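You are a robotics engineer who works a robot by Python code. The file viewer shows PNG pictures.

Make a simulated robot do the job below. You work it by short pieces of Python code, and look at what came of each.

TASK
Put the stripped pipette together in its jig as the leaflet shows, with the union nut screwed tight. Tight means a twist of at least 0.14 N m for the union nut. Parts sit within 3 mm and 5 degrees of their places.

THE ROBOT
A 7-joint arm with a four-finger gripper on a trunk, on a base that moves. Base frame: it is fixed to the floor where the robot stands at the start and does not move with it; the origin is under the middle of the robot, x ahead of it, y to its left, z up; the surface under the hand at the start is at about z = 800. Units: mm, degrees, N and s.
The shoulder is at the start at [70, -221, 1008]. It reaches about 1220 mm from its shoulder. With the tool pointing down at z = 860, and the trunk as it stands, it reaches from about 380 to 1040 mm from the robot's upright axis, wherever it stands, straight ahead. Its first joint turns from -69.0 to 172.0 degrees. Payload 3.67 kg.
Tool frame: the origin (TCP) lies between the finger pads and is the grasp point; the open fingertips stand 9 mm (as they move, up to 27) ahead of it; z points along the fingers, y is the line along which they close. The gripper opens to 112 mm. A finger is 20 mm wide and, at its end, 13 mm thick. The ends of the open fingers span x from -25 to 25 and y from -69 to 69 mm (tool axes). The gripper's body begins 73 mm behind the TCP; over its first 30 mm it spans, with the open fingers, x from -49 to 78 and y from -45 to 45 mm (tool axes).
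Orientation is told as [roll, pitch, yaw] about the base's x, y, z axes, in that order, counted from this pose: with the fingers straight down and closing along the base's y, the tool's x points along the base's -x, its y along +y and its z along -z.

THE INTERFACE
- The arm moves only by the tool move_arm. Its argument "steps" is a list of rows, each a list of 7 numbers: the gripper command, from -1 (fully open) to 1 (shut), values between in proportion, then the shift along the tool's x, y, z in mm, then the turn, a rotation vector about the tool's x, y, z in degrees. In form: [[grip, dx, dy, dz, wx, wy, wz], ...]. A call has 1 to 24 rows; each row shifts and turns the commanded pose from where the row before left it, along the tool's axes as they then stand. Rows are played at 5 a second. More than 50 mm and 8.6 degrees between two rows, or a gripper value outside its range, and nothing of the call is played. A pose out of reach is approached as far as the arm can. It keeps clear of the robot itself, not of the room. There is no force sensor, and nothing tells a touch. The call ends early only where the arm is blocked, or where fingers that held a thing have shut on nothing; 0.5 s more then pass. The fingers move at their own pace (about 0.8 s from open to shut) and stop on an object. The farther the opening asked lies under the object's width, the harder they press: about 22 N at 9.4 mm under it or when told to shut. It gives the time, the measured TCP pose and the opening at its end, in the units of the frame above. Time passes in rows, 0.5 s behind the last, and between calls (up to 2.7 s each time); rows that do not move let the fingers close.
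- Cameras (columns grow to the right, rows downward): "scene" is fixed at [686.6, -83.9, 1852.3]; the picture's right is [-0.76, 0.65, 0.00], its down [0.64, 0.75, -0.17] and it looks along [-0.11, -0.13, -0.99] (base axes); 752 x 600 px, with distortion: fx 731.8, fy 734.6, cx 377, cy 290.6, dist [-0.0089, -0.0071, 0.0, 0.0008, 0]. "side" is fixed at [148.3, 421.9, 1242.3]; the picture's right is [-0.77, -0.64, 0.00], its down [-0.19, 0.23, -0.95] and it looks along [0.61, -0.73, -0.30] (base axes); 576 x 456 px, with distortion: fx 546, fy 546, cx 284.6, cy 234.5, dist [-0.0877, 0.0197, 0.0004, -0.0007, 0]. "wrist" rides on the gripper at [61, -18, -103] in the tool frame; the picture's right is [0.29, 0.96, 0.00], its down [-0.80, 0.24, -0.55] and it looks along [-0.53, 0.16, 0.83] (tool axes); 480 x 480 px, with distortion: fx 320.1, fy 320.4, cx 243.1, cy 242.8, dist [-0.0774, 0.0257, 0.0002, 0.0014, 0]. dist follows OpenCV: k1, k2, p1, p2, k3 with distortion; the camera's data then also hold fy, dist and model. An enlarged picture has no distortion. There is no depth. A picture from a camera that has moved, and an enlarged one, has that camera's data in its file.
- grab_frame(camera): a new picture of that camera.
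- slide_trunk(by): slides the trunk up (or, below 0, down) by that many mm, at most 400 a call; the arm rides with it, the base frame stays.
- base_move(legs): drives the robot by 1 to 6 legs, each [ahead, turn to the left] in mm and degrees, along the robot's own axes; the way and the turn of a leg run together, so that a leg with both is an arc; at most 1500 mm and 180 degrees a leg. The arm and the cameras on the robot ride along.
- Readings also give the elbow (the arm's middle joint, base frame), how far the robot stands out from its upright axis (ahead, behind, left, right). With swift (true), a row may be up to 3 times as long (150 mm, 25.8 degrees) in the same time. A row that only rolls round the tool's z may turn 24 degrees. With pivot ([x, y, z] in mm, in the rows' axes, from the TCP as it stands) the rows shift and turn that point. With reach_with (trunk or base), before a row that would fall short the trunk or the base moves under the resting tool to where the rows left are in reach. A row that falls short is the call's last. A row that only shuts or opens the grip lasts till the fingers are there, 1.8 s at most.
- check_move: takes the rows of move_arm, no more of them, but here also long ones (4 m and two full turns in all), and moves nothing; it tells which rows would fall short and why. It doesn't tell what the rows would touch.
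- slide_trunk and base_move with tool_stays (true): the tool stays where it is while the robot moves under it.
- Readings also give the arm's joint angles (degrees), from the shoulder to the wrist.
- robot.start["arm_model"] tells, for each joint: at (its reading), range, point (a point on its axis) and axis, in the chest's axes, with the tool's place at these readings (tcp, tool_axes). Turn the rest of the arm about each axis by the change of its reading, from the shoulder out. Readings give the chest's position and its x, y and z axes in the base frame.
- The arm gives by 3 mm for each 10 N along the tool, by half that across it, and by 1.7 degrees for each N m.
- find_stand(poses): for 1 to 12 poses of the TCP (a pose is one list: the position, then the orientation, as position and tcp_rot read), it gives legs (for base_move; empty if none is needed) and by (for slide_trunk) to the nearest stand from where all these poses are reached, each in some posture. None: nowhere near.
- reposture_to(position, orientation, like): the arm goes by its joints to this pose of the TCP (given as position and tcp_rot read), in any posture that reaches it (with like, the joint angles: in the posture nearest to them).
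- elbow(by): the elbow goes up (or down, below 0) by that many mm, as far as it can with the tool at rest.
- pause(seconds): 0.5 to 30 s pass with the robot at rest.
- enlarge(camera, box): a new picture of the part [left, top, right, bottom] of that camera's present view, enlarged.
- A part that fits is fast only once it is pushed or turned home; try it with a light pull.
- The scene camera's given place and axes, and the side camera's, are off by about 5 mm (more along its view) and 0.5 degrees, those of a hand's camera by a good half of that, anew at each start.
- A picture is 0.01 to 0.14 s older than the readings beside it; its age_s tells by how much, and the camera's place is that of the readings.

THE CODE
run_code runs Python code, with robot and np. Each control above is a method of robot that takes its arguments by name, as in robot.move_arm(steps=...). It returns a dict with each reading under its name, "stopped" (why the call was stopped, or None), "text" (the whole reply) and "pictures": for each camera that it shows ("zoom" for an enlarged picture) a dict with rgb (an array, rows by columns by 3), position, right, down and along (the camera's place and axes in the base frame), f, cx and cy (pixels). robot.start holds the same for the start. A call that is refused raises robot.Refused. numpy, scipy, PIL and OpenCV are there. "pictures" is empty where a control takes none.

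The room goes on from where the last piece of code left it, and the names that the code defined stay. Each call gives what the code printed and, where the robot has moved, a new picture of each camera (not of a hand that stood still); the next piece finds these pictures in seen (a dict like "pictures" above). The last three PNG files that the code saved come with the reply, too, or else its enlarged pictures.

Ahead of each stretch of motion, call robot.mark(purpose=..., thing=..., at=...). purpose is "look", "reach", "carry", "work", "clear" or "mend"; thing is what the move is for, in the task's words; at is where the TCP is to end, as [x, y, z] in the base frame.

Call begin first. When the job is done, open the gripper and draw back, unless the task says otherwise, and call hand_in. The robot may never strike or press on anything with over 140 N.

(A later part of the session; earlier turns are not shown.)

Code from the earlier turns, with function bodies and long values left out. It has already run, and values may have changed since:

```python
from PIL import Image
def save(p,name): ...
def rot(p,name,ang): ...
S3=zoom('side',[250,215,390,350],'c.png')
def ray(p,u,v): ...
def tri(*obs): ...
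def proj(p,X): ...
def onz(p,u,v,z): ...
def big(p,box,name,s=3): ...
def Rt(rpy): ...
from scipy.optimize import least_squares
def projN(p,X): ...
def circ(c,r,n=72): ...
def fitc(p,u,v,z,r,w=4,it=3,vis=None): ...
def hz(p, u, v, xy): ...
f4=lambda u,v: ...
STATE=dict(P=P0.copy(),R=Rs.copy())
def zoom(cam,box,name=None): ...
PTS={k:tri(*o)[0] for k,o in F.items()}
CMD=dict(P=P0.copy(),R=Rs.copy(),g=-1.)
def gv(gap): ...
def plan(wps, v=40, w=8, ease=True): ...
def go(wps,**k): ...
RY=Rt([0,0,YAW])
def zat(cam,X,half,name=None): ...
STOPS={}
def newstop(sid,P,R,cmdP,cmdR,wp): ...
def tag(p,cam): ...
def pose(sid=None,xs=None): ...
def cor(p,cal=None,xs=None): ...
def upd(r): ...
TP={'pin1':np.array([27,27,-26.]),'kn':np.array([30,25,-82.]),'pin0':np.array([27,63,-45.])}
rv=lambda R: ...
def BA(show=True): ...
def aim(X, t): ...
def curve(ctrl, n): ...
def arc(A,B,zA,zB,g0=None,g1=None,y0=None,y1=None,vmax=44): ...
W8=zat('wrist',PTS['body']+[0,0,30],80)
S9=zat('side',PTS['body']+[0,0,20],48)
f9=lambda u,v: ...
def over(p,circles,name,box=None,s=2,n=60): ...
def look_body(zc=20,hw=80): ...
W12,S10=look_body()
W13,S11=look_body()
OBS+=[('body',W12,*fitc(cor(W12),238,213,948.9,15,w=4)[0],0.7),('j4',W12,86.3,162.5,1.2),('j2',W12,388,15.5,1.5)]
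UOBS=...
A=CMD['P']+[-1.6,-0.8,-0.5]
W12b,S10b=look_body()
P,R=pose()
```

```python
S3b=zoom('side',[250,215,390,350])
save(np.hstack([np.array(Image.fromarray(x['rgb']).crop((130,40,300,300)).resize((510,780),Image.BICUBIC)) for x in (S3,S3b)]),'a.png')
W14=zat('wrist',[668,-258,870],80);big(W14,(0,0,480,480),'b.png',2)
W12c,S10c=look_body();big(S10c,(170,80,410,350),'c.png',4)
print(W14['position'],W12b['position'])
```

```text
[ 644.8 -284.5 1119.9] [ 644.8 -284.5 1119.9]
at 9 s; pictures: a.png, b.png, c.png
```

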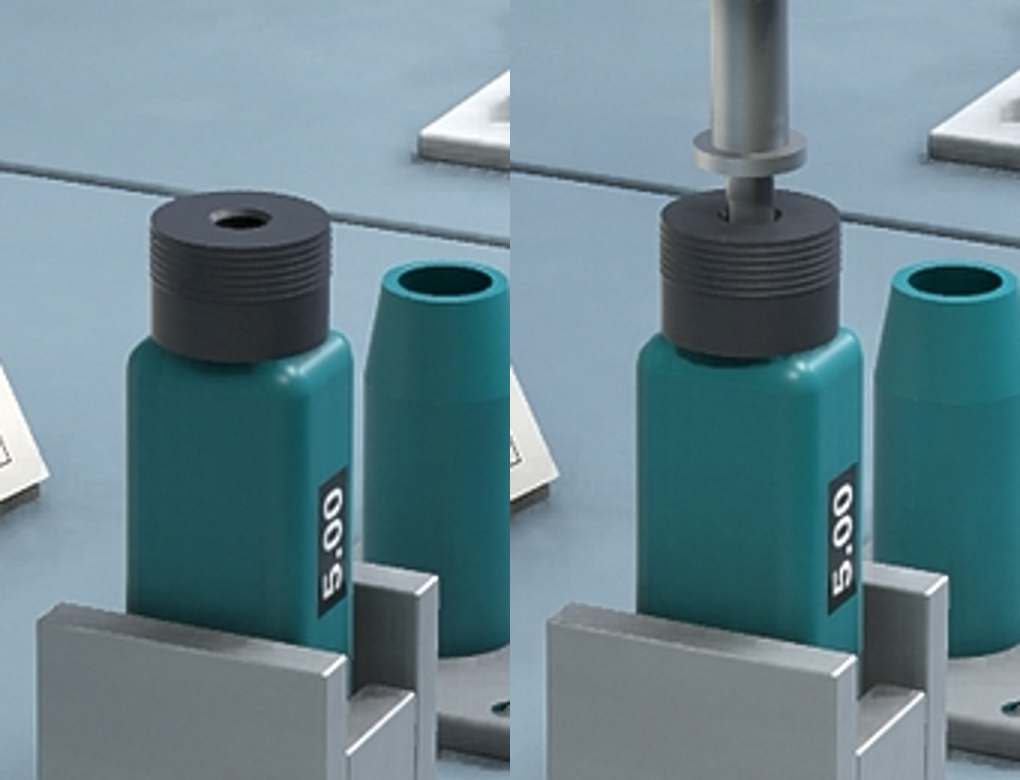

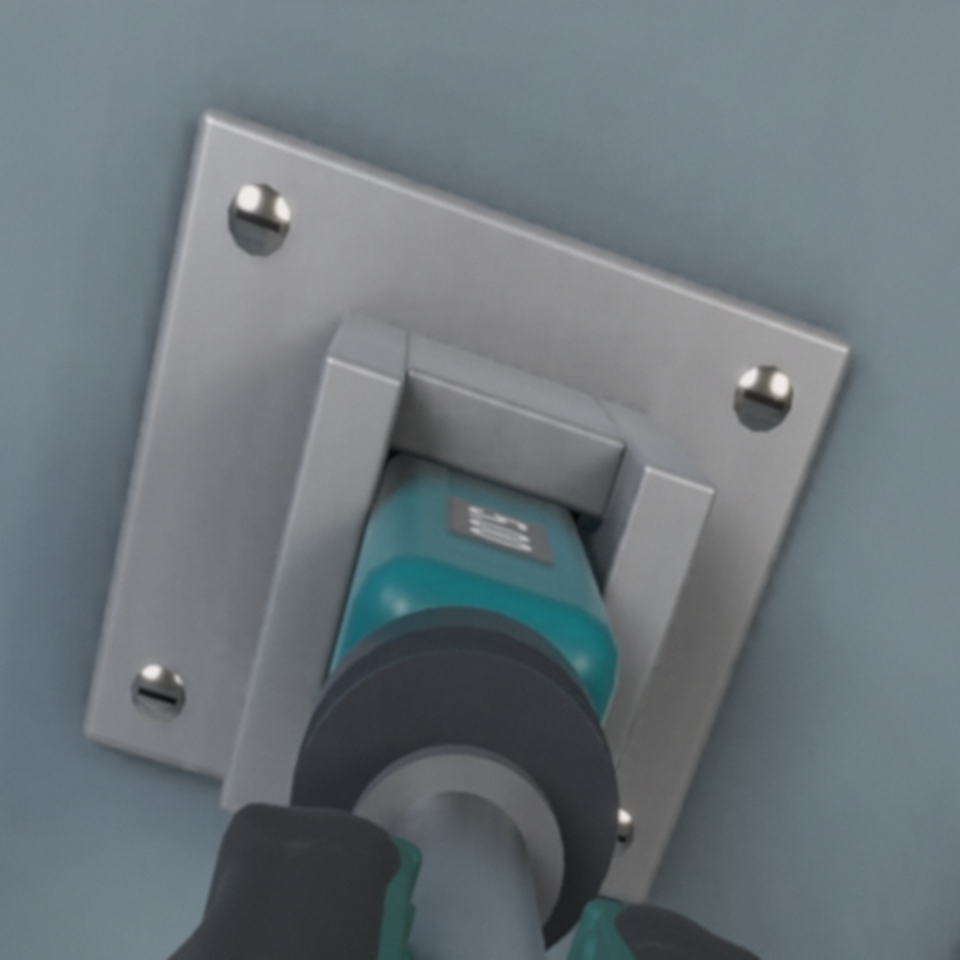

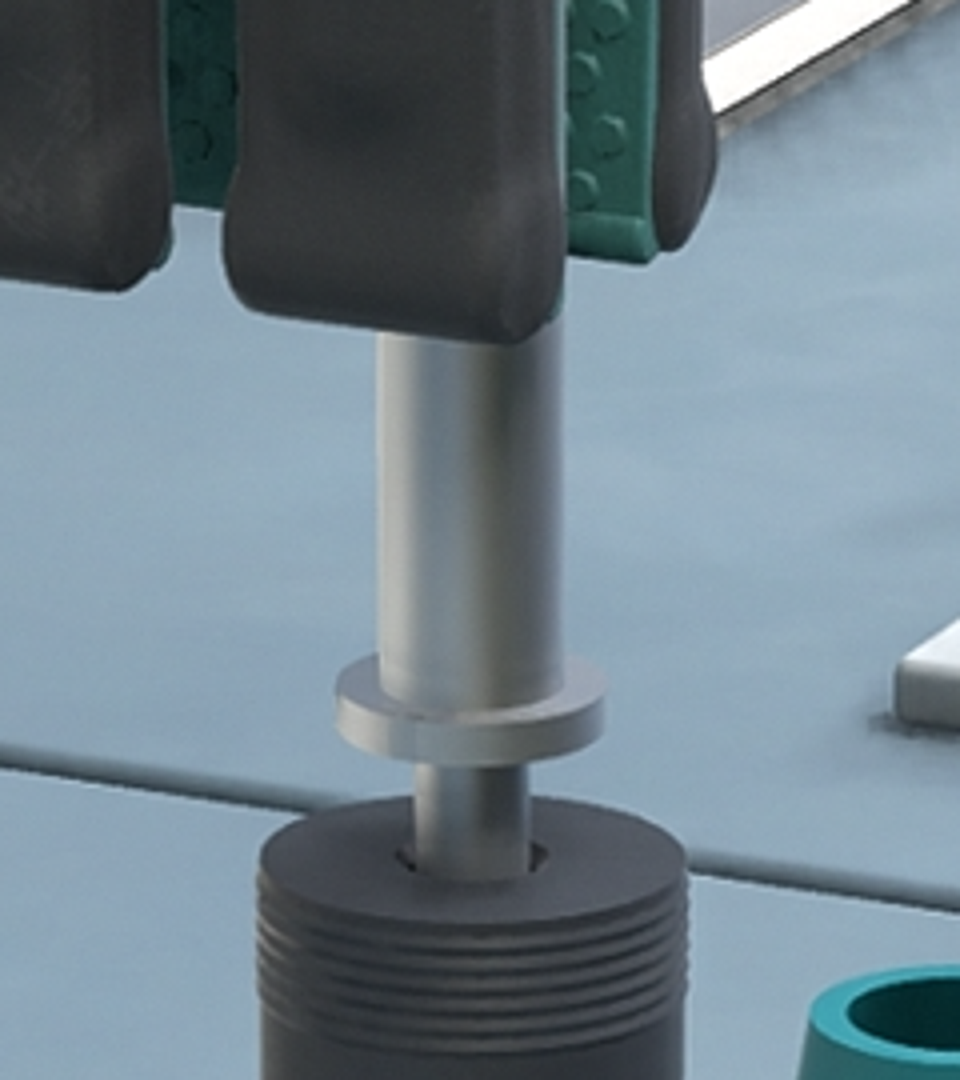

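```python
f=fitc(cor(W14),227,408,948.9,15,w=5);print(f)
OBS+=[('j1',W14,129.7,109.5,1.2),('j2',W14,381.5,199,1.2),('j4',W14,79.3,346,1.2)]
UOBS+=[('col',1,S10c,*f9(471,686),0.5)]
BA(False);P,R=pose();print(STOPS[5]['x'],P+R@TP['col'],PTS['body'],TP['col'])
print(tri((cor(W14),*f[0]),(cor(S10c),*f9(473.5,858))))
J=np.mean([PTS[k] for k in('j1','j2','j3','j4')],0);print('jig centre',J)
```

```text
(array([226.94, 407.11]), np.float64(30.17843393373952), np.float64(0.07444983994163401), np.int64(25))
[-0.   -0.74  0.98 -0.05 -0.06  0.04] [ 685.71 -254.3   961.63] [ 684.59 -253.3   948.82] [14.55 -0.15 55.37]
(array([ 685.14, -254.33,  949.07]), array([0.2 , 0.13, 0.07]))
jig centre [ 684.   -253.    807.61]
at 9 s; pictures: none, as the robot has not moved
```

```python
T=CMD['P']+[-1.3,1.1,-12.5]
robot.mark(purpose='work',thing='piston',at=T.tolist())
r=go([(T+[0,0,9],None,None),(T,None,None,4)])
W12c,S10c=look_body();big(S10c,(170,80,410,350),'c.png',4)
P,R=pose();print(P+R@TP['col'])
```

```text
t 9.7 pos [698.0, -251.1, 1008.1] rot [0.0, -0.2, 13.3] gap 13.3 err [-0.96 -1.93  4.1 ] stopped None 
 q [156.4, 22.9, 17.2, 105.3, -31.8, -60.5, 11.5] chest [-1.3, -0.2, 1008.2]
 sid 6 camP-P [-0.05  1.08  0.6 ]
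[ 684.06 -254.55  952.68]
at 10 s; pictures: scene, wrist, side, c.png
```

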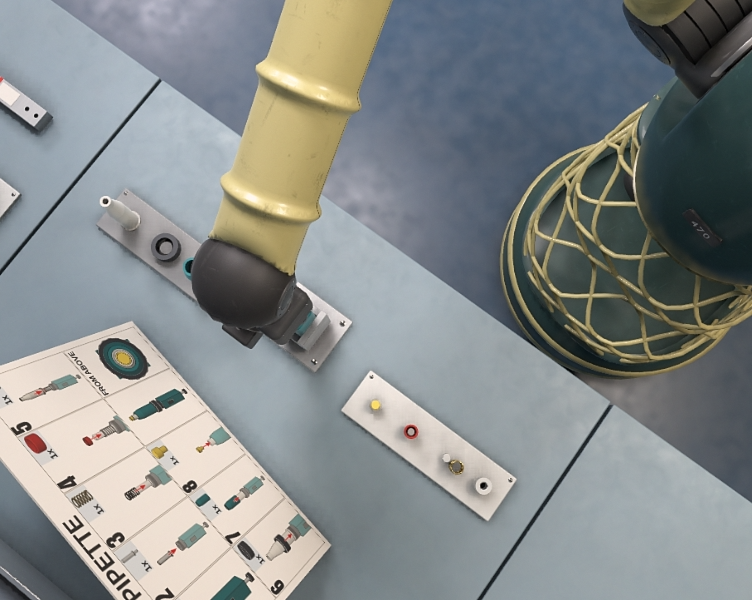

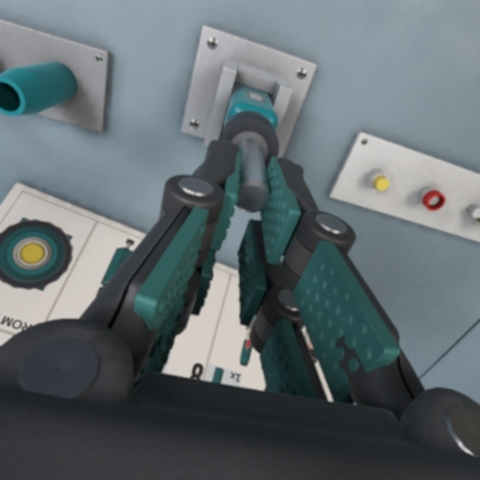

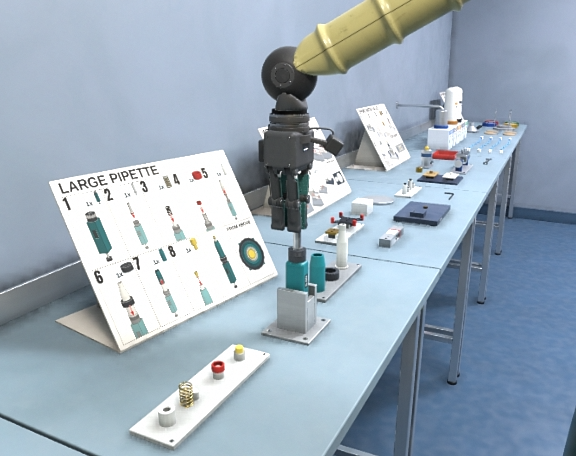

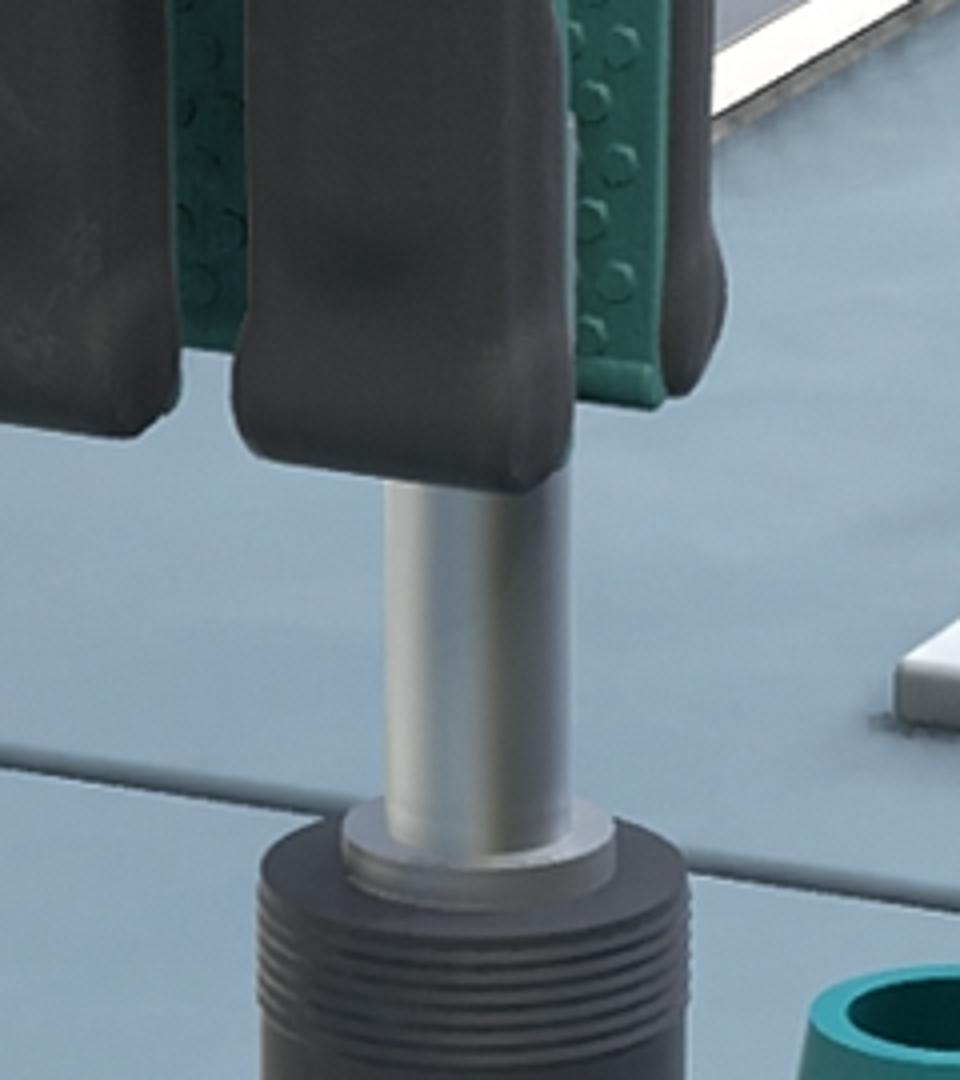

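```python
BODY_CMD=CMD['P'].copy()
A=CMD['P']+[0,0,42]
robot.mark(purpose='clear',thing='piston',at=A.tolist())
r=go([(CMD['P']+[0,0,2],None,gv(14)),(None,None,gv(32)),(A,None,None,21)])
T=np.array([*PTS['spring'][:2],878])-RY@np.array([14.5,0,0])
robot.mark(purpose='reach',thing='spring',at=[float(T[0]),float(T[1]),850.])
r=go(arc(A,T,1075,1010))
W15=zat('wrist',[640,45,825],100);big(W15,(0,0,480,480),'a.png',2)
S12=zat('side',T+[0,0,-10],64);big(S12,(0,0,576,454),'b.png',2)
S13=zat('side',PTS['body']+[0,0,20],48);C5=zoom('scene',[235,260,360,360])
save(np.hstack([S13['rgb'][:,150:430],C5['rgb'][50:504,100:560]]),'c.png')
```

```text
t 11.2 pos [697.6, -250.7, 1047.2] rot [0.0, -0.1, 13.3] gap 32.1 err [-1.36 -1.53  1.2 ] stopped None 
 q [158.3, 23.2, 18.2, 103.1, -30.7, -64.9, 10.8] chest [-0.8, -0.2, 1007.6]
 sid 7 camP-P [-0.65 -0.11 -0.64]
t 13.9 pos [666.1, 30.0, 876.5] rot [0.0, 0.0, 13.2] gap 32.1 err [ 1.66 -1.63 -1.5 ] stopped None 
 q [145.6, -0.4, 29.5, 107.1, -23.1, -44.3, 28.9] chest [-0.9, -0.2, 1007.7]
 sid 8 camP-P [1.32 0.93 1.68]
at 14 s; pictures: scene, wrist, side, a.png, b.png, c.png
```

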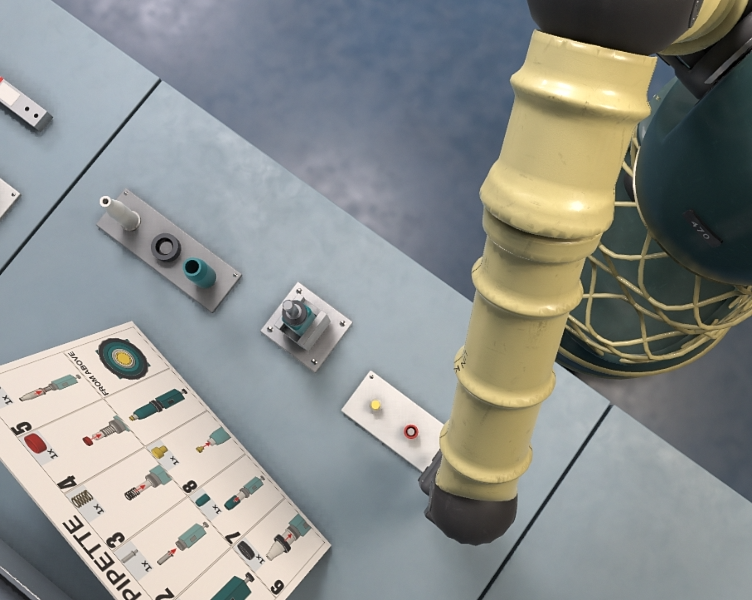

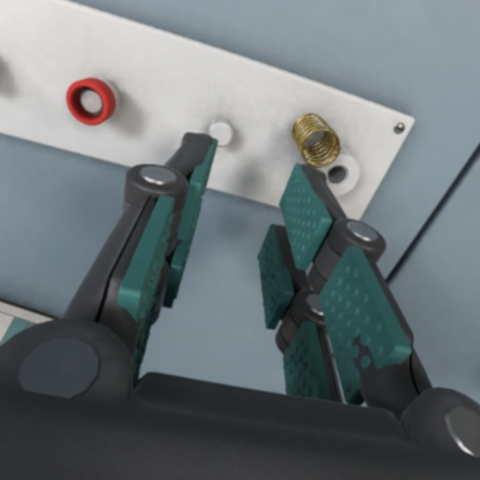

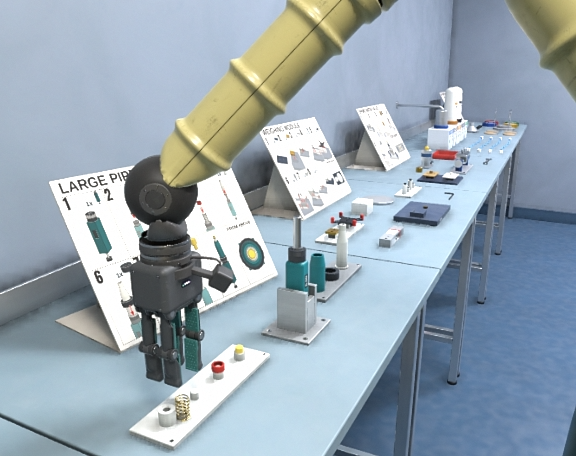

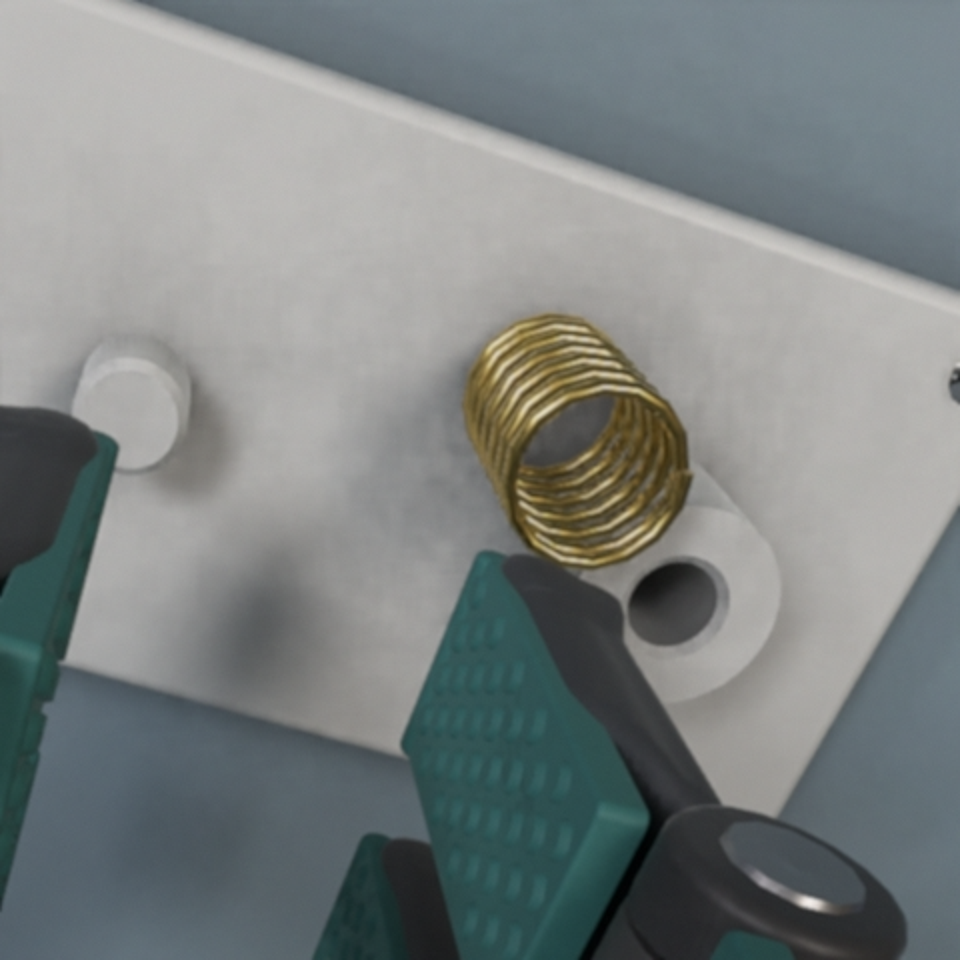

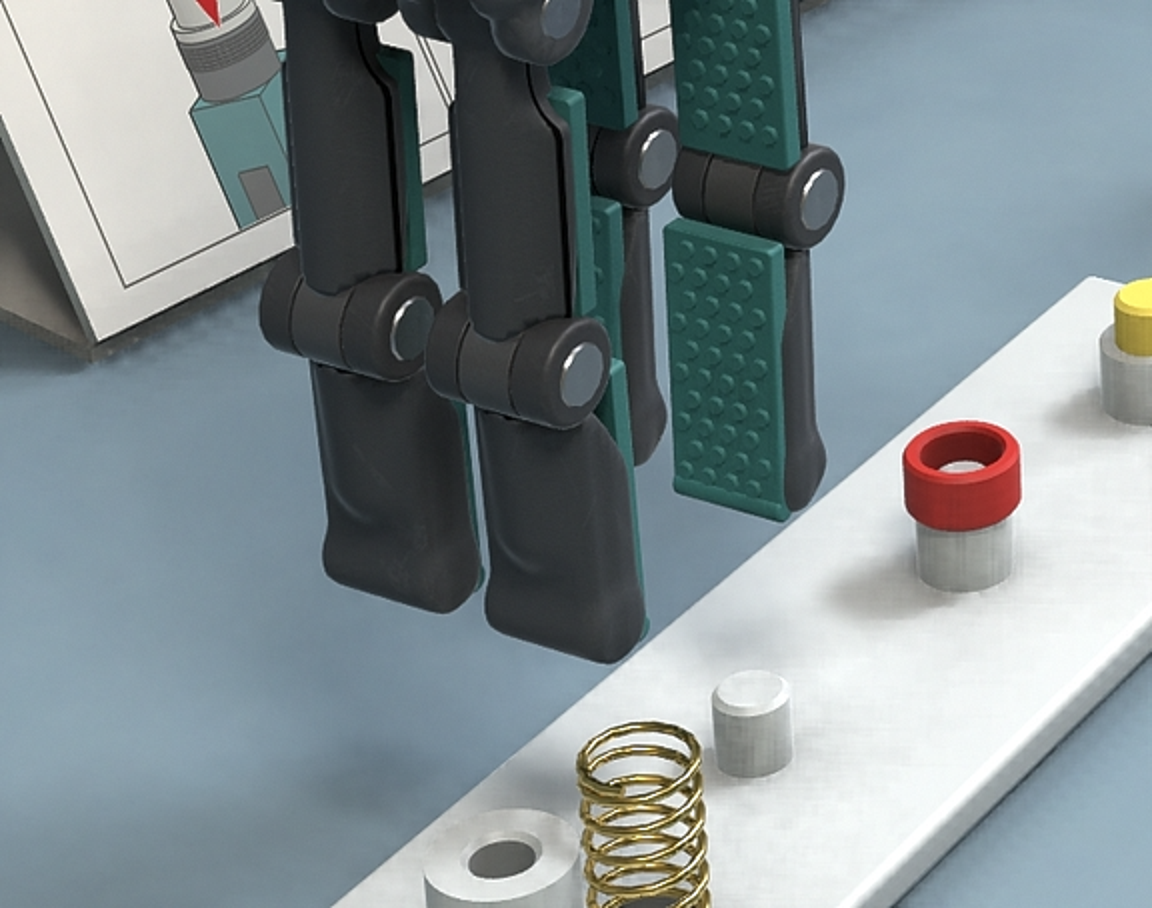

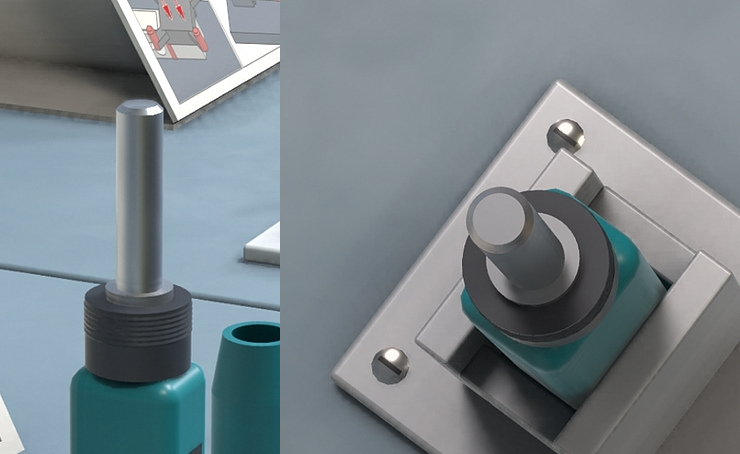

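```python
S14=zoom('side',[135,365,235,445]);big(S14,(100,100,450,400),'a.png',3)
W16=zoom('wrist',[270,80,420,230]);big(W16,(0,0,480,480),'b.png',2)
W17=zoom('wrist',[55,30,245,220]);big(W17,(0,0,480,480),'c.png',2)
print(W15['position'],W16['position'])
```

```text
[612.   -1.  981.2] [612.   -1.  981.2]
at 14 s; pictures: a.png, b.png, c.png
```

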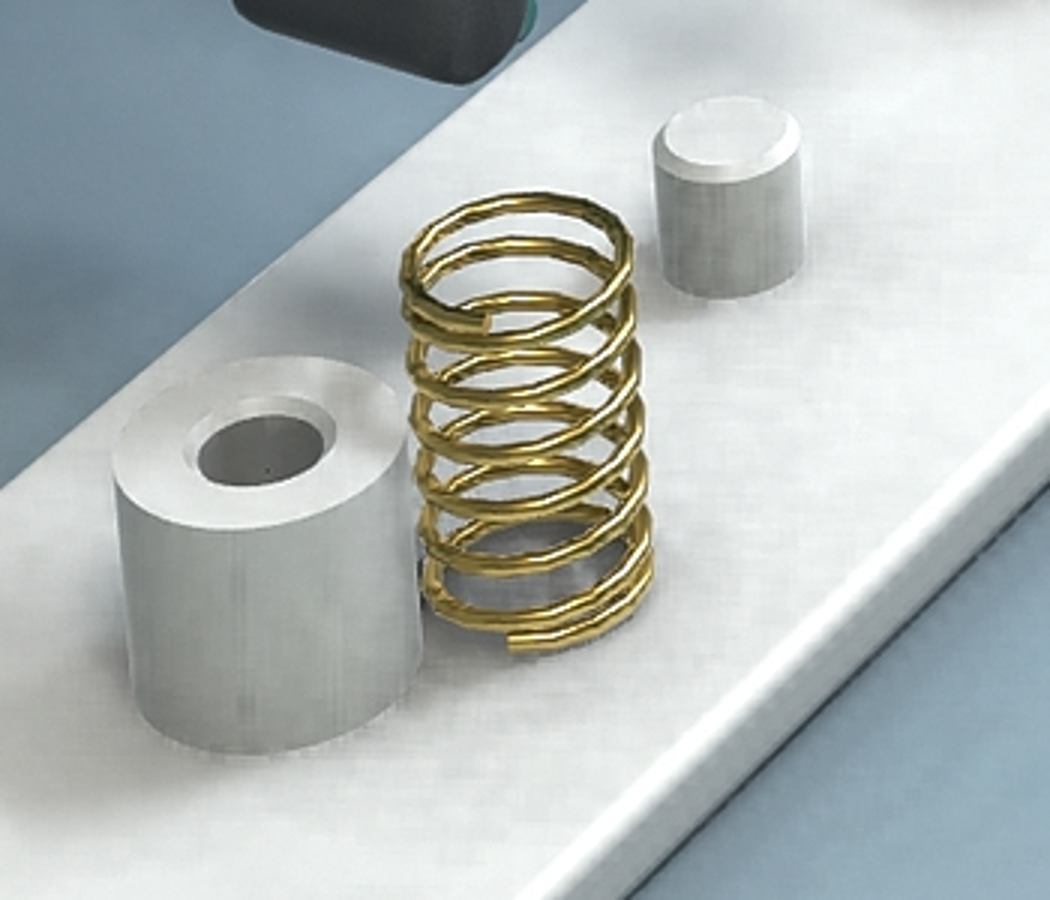

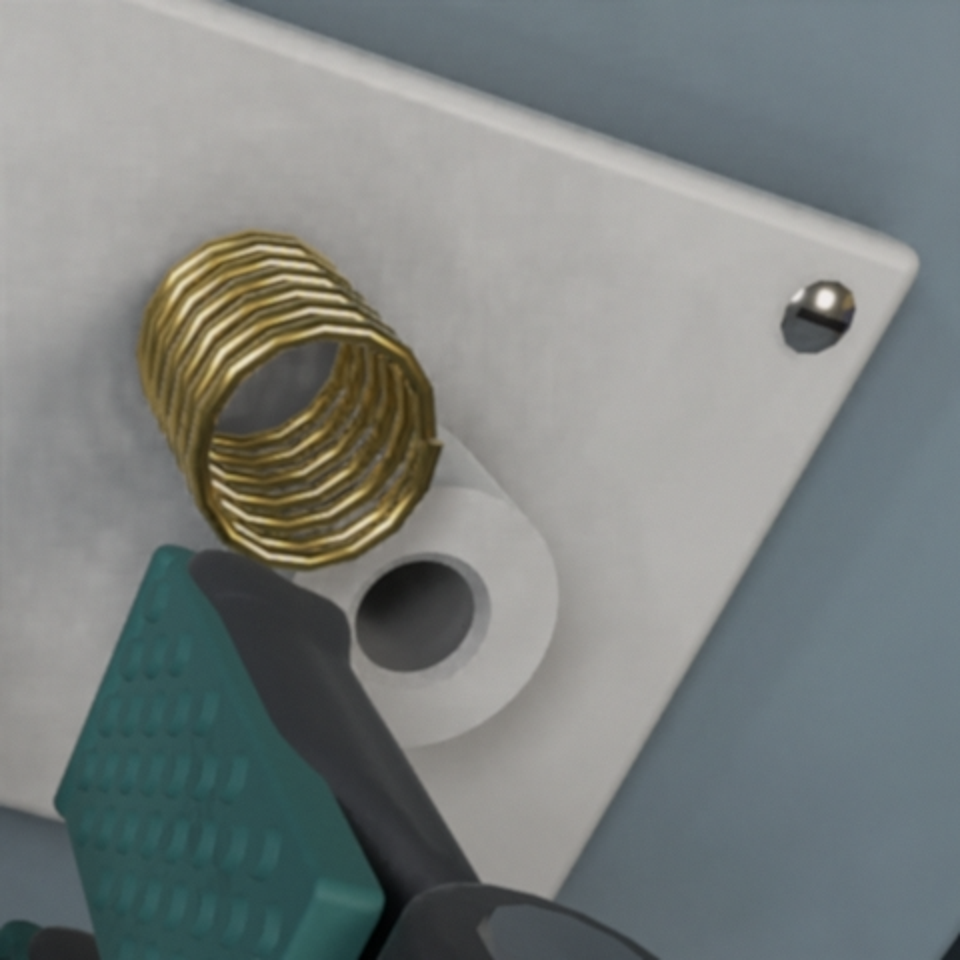

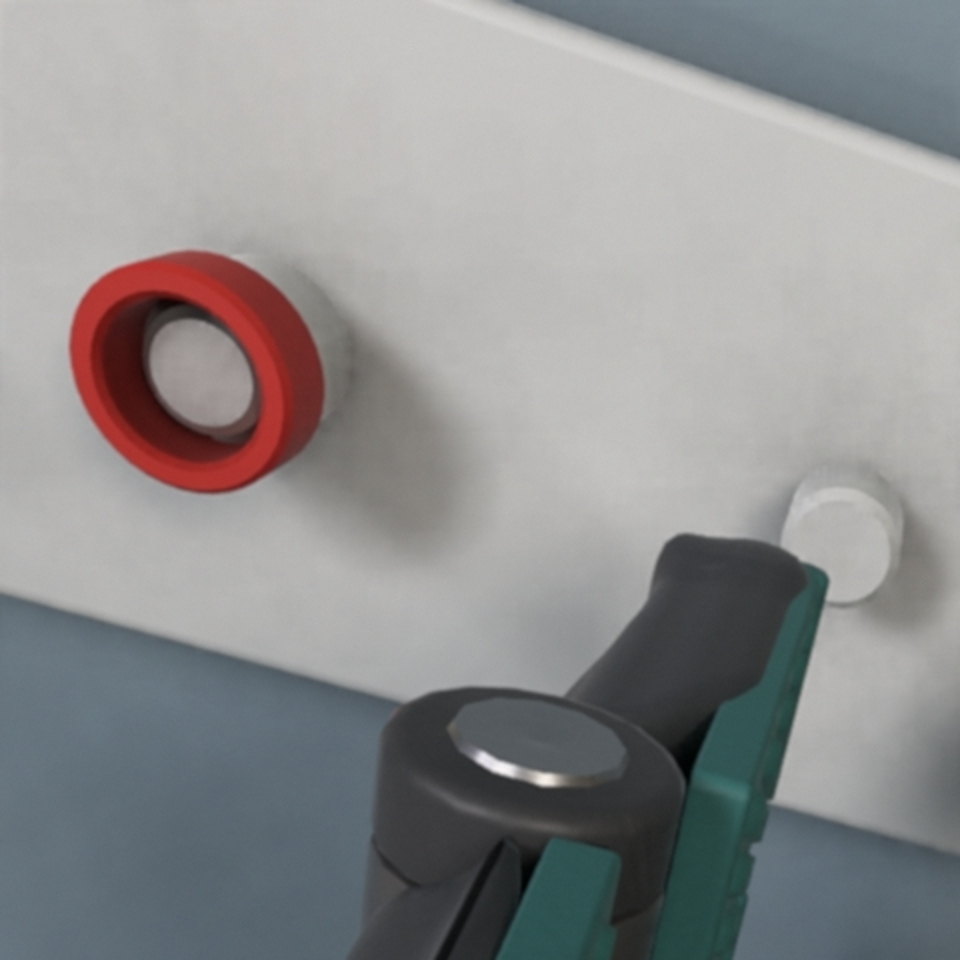

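```python
f14=lambda u,v:(100+(u+.5)/3-.5,100+(v+.5)/3-.5)
rg=fitc(cor(W17),88,377/2,830.8,7,w=3);print(rg)
OBS+=[('w1',W16,409,158.5,1.5),('peg',W17,418,274,1.5),('peg',S14,*f14(727,131),1),('ring',W17,*rg[0],1.5),('hold',S14,*f14(259,441),1),('hold',W16,209,310,1.5),('spring2',S14,*f14(517,262),2),('spring2',W16,159,224.5,2)]
TP['pin3']=np.array([26,29,-23.5])
UOBS+=[('pin3',1,S12,582/2,375/2,1),('pin3',-1,S12,820/2,199/2,1),('pin3',-1,W17,539/2,735/2,2),('pin3',1,W15,796/2,862/2,2)]
BA();P,R=pose()
for k in('spring2','hold','peg'):print(k,R.T@(PTS[k]-P))
s=PTS['spring2'];over(W16,[(s,8.8),(s,7.4),(s-[0,0,30],8.8)],'a.png',(40,80,300,400),3);over(S14,[(s,8.8),(s-[0,0,30],8.8),(PTS['hold'],10.7)],'b.png',(100,100,450,400),3)
print([hz(cor(S12),u/2,v/2,(P+R@np.array([x,-16,26]))[:2]) for u,v,x in[(676,493,5),(782,521,25)]],P)
```

```text
(array([ 87.04, 190.18]), np.float64(14.265733548929076), np.float64(0.06667283521116563), np.int64(57))
scene [ 0.55  0.91 13.45  0.07 -0.44 -0.05] [2.01 1.95 1.14 0.12 0.12 0.06]
side [-2.67  0.99 -4.09  0.19  0.01  0.12] [1.07 1.14 1.08 0.08 0.07 0.09]
wrist [ 0.84 -0.86  2.41 -0.04  0.19  0.01] [0.18 0.28 0.32 0.1  0.08 0.07]
body [ 684.52 -253.43  948.8 ] [0.41 0.35 0.55]
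cone [ 782.13 -538.24  908.5 ] [0.76 0.92 0.85]
filter [ 680.19 -105.55  829.33] [0.49 0.4  0.58]
hold [638.98  70.   828.75] [0.49 0.39 0.58]
j1 [ 659.7  -298.93  807.88] [0.57 0.51 0.72]
j2 [ 641.97 -222.99  807.8 ] [0.53 0.45 0.67]
j3 [ 707.97 -207.41  807.82] [0.57 0.47 0.7 ]
j4 [ 725.91 -283.57  806.68] [0.62 0.51 1.42]
nut [ 765.65 -470.18  825.8 ] [0.76 0.86 0.88]
peg [652.62  11.18 820.51] [0.49 0.38 0.59]
piston [639.11  69.79 884.67] [0.43 0.31 0.52]
ring [666.46 -47.22 830.74] [0.47 0.39 0.57]
sleeve [ 750.16 -402.21  882.6 ] [0.64 0.65 0.75]
spring [650.19  28.09 838.68] [0.59 0.46 0.85]
spring2 [630.66  51.03 838.31] [0.51 0.42 0.7 ]
t1 [ 714.97 -376.21  809.57] [0.65 0.63 0.67]
t2 [ 762.05 -576.19  809.51] [0.87 1.07 0.76]
w1 [605.29  90.65 809.64] [0.47 0.37 0.57]
w2 [ 659.26 -138.92  809.52] [0.53 0.47 0.59]
col [14.6  -0.18 55.37] [0.34 0.2  0.47]
kn [ 24.99  28.16 -79.01] [0.49 0.16 0.49]
pin0 [ 25.96  68.66 -41.47] [0.6  0.34 0.5 ]
pin1 [ 25.69  33.44 -23.55] [0.33 0.18 0.47]
pin2 [ 25.69  19.16 -24.09] [0.31 0.12 0.45]
pin3 [ 25.69  29.25 -23.29] [0.34 0.18 0.49]
0 [ 0.18 -0.16  0.44 -0.   -0.04 -0.03]
1 [-1.49 -0.55 -1.23 -0.06  0.05  0.08]
2 [ 0.08 -0.17 -0.06 -0.06  0.05  0.01]
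3 [0.16 0.78 0.26 0.05 0.02 0.03]
4 [-0.25 -0.03 -0.29  0.04 -0.02  0.06]
5 [-0.02 -0.83  0.96 -0.05 -0.06  0.04]
8 [ 0.3   0.51  0.33 -0.    0.01  0.04]
rms 0.5287058835780524 [(((-25, 56.5, -39), 'wrist', 0), array([-0.47,  2.04]))]
spring2 [30.08 28.15 38.52]
hold [17.63 44.71 48.08]
peg [ 17.83 -15.67  56.32]
[array([  0.19, 851.24]), array([ -0.01, 851.77])] [666.4   30.51 876.83]
at 14 s; pictures: a.png, b.png
```

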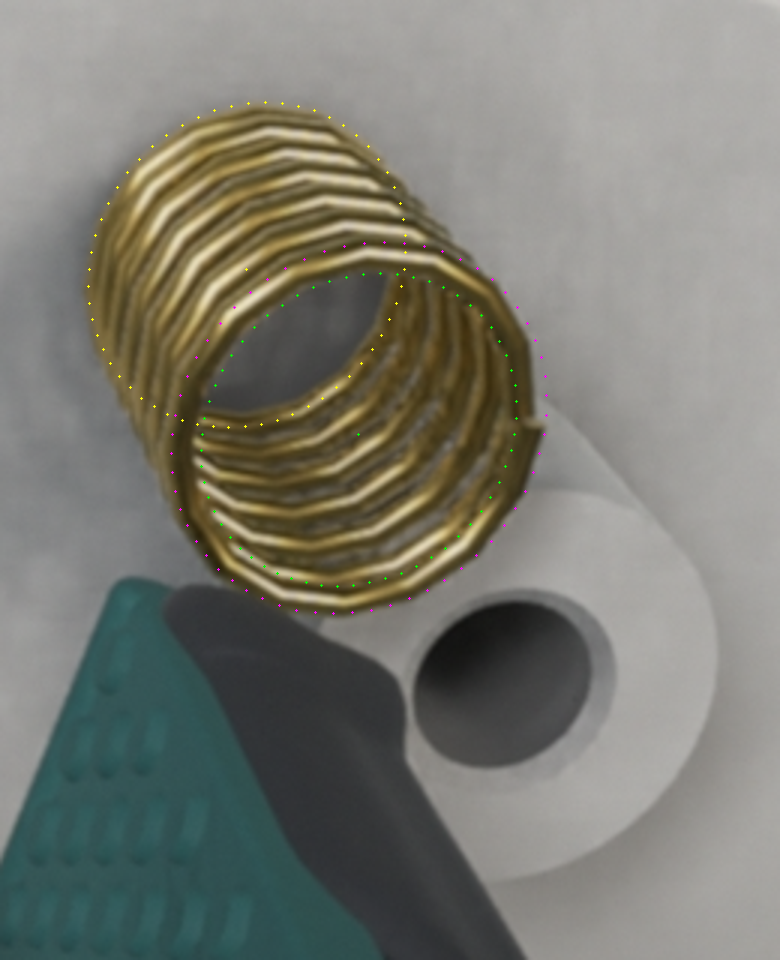

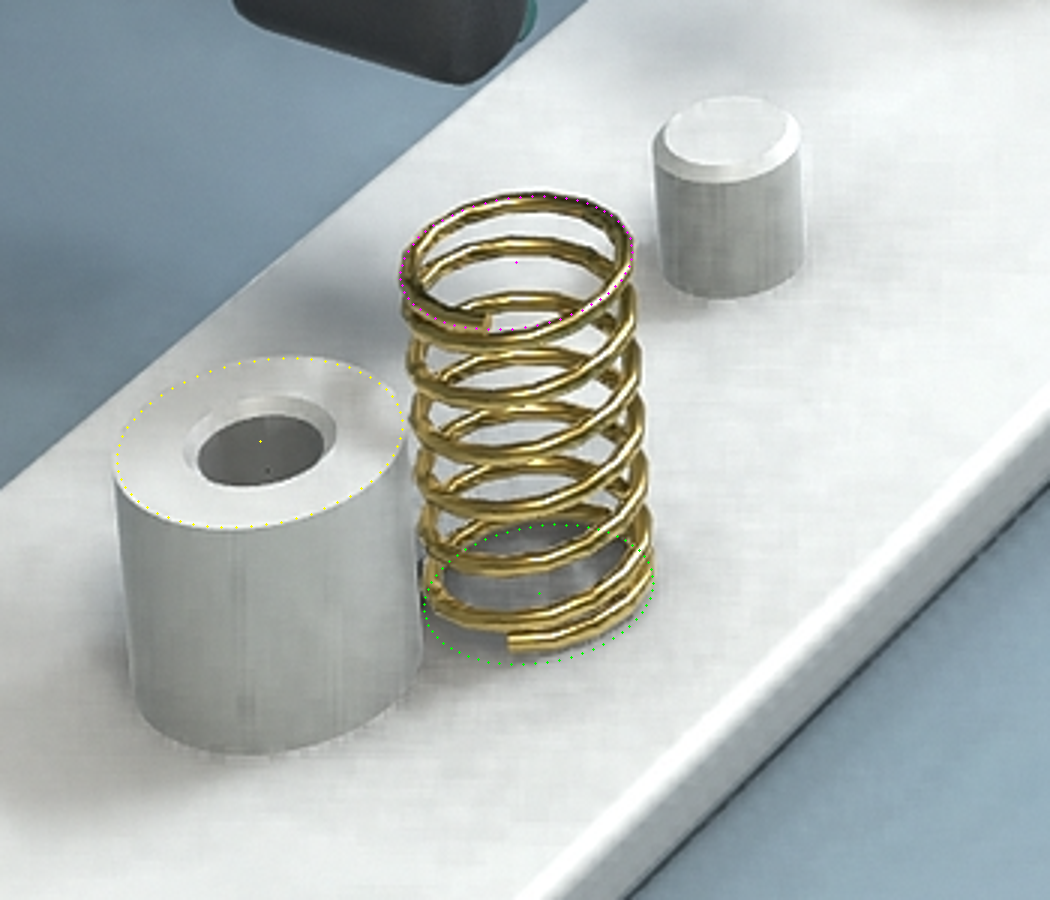

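```python
T=aim([*PTS['spring2'][:2],857.3],[14.5,0,0]);print(T)
robot.mark(purpose='reach',thing='spring',at=T.tolist())
A=CMD['P'].copy()
r=go([((A+T)/2*[1,1,0]+[0,0,A[2]],None,None),([T[0],T[1],A[2]-4],None,None),(T+[0,0,8],None,None),(T+[0,0,2],None,None),(T,None,None)])
W18=zoom('wrist',[140,70,380,310]);big(W18,(0,0,480,480),'a.png',2)
S15=zat('side',T+[0,0,-8],64);big(S15,(0,0,576,454),'b.png',2)
P,R=pose();print(R.T@(PTS['spring2']-P))
```

```text
[642.82  55.47 858.47]
t 15.1 pos [643.6, 55.4, 856.7] rot [0.0, 0.0, 13.3] gap 32.1 err [ 0.78 -0.07 -1.77] stopped None 
 q [145.6, -3.1, 30.6, 109.1, -22.1, -41.3, 31.1] chest [-0.7, -0.3, 1007.7]
 sid 9 camP-P [-1.35 -0.22  1.48]
[13.6  -1.28 18.39]
at 15 s; pictures: scene, wrist, side, a.png, b.png
```

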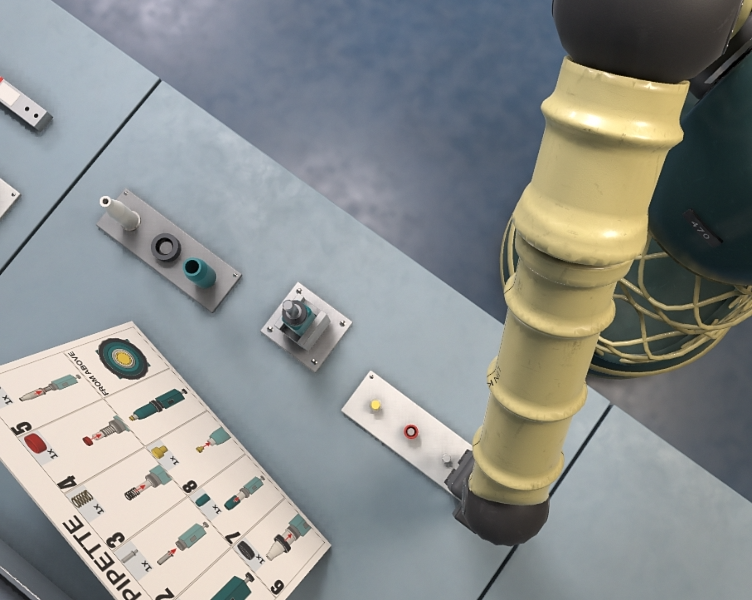

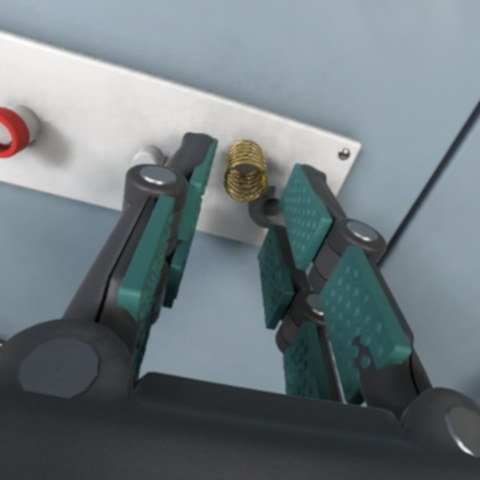

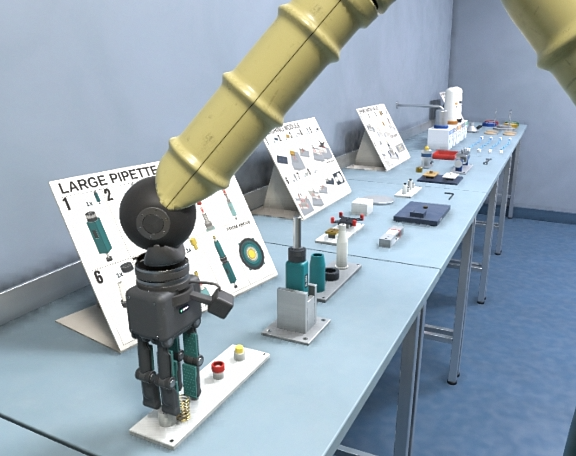

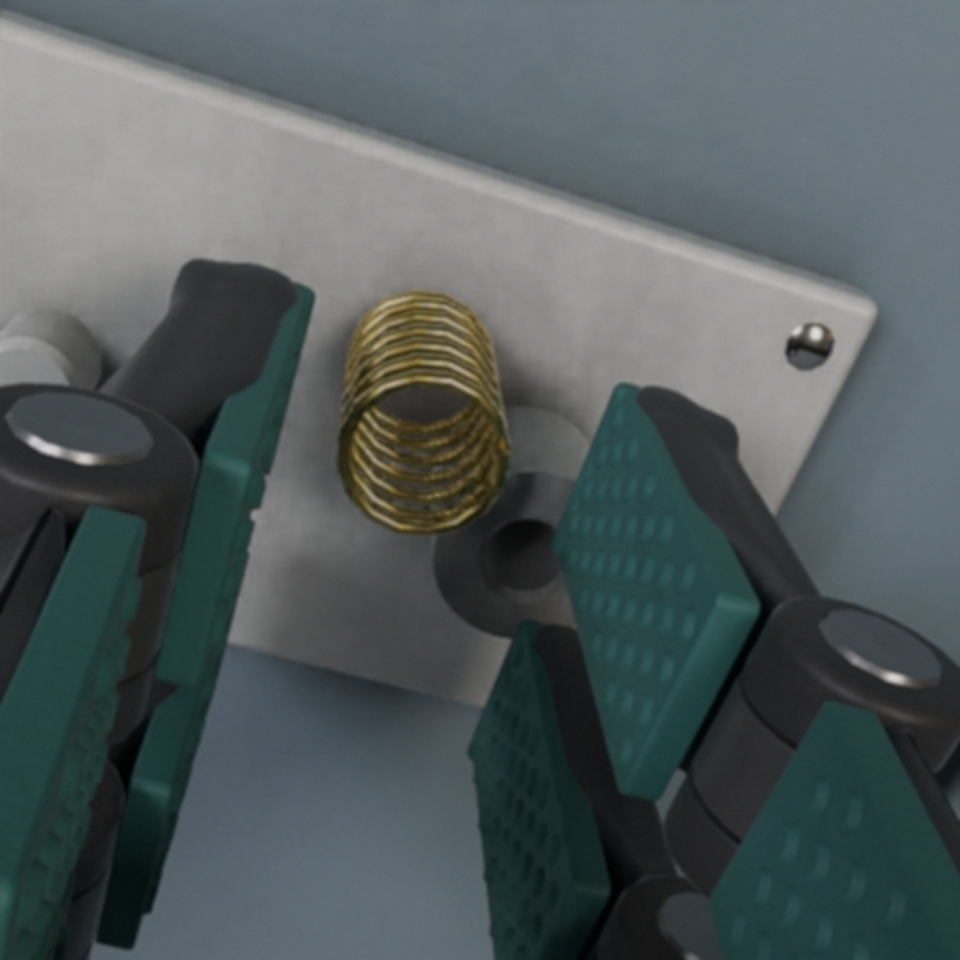

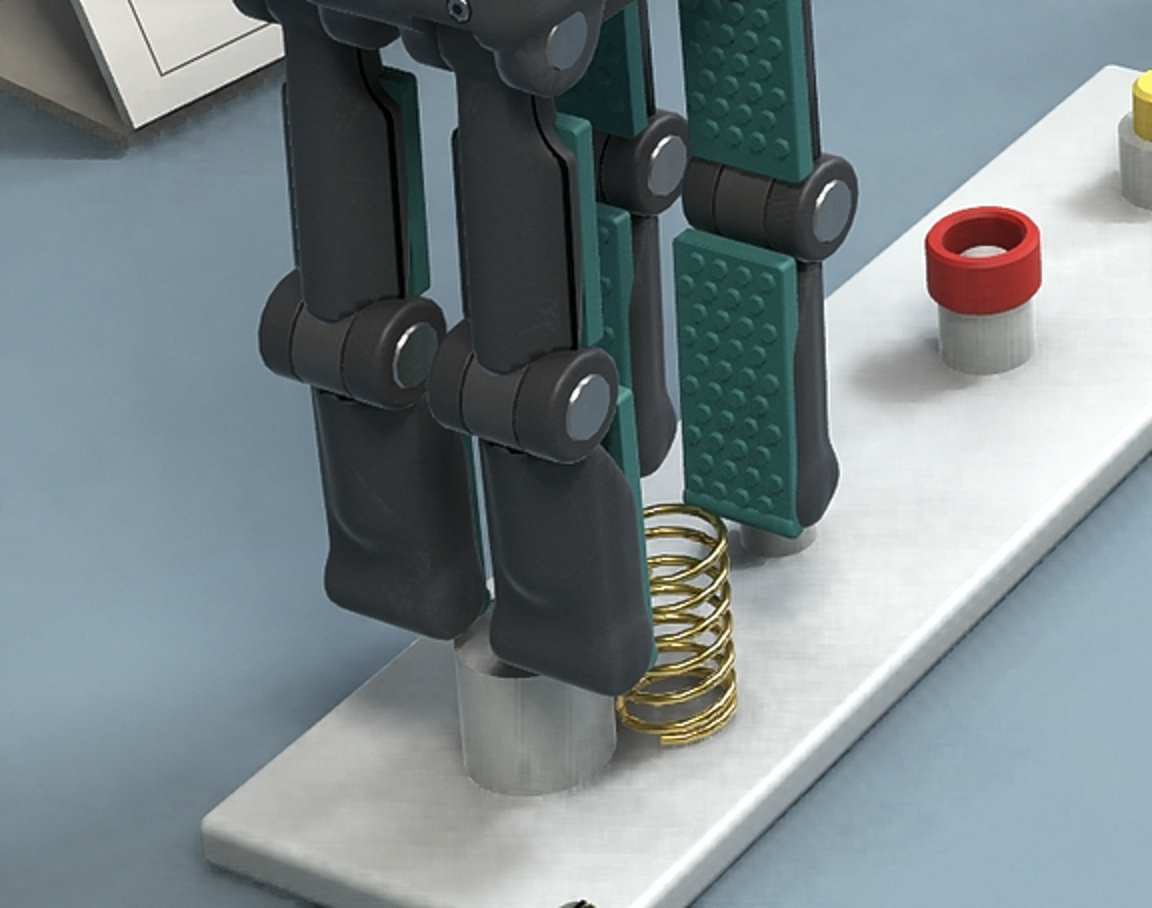

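```python
def locate(obs=(),uobs=()):
    # refit only the present stop's pose
    sid=STATE['sid'];S=STOPS[sid]
    def res(x):
        xs={sid:x};P,R=pose(sid,xs);r=[]
        for k,p,u,v,s in obs: r+=list((proj(cor(p,None,xs),PTS[k] if isinstance(k,str) else k)-[u,v])/s)
        for k,sg,p,u,v,s in uobs: r+=list((proj(cor(p,None,xs),P+R@(TP[k]*[1,sg,1]))-[u,v])/s)
        return np.array(r+list((P-S['P'])/0.7)+list(x[3:]/0.1)+list((P-S['wP'])/0.9)+list(rv(R@S['wR'].T)/0.12))
    sol=least_squares(res,np.zeros(6),loss='soft_l1');S['x']=sol.x;P,R=pose();print('located',P,'vs cmd',P-CMD['P'],'res',sol.fun[:-12]);return P,R
P,R=locate([('w1',W18,405,172.5,1),('spring2',W18,211.5,229,1.5)],[('pin3',1,S15,590/2,408/2,1),('pin3',-1,S15,833/2,210/2,1)])
t=R.T@(PTS['spring2']-P);print(t)
d=R@np.array([0,t[1],0]) if abs(t[1])>0.7 else np.zeros(3)
r=go([(CMD['P']+d,None,gv(23)),(None,None,gv(18)),(None,None,gv(11.5)),(None,None,None)])
W19=zoom('wrist',[180,100,320,240]);big(W19,(0,0,480,480),'a.png',2)
S16=zat('side',CMD['P']+[0,0,-8],64);big(S16,(0,0,576,454),'b.png',2)
```

```text
located [642.92  55.08 857.88] vs cmd [ 0.11 -0.39 -0.59] res [-0.32  0.29  0.77 -0.72 -0.42  0.15  0.31  0.41]
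[12.86 -1.14 19.58]
t 16.4 pos [642.9, 52.7, 857.6] rot [0.1, 0.0, 13.3] gap 17.4 err [-0.18 -1.66 -0.87] stopped None 
 q [145.6, -3.0, 30.5, 109.2, -22.1, -41.3, 31.0] chest [-0.8, -0.2, 1007.7]
 sid 10 camP-P [0.31 0.75 1.75]
at 16 s; pictures: scene, wrist, side, a.png, b.png
```

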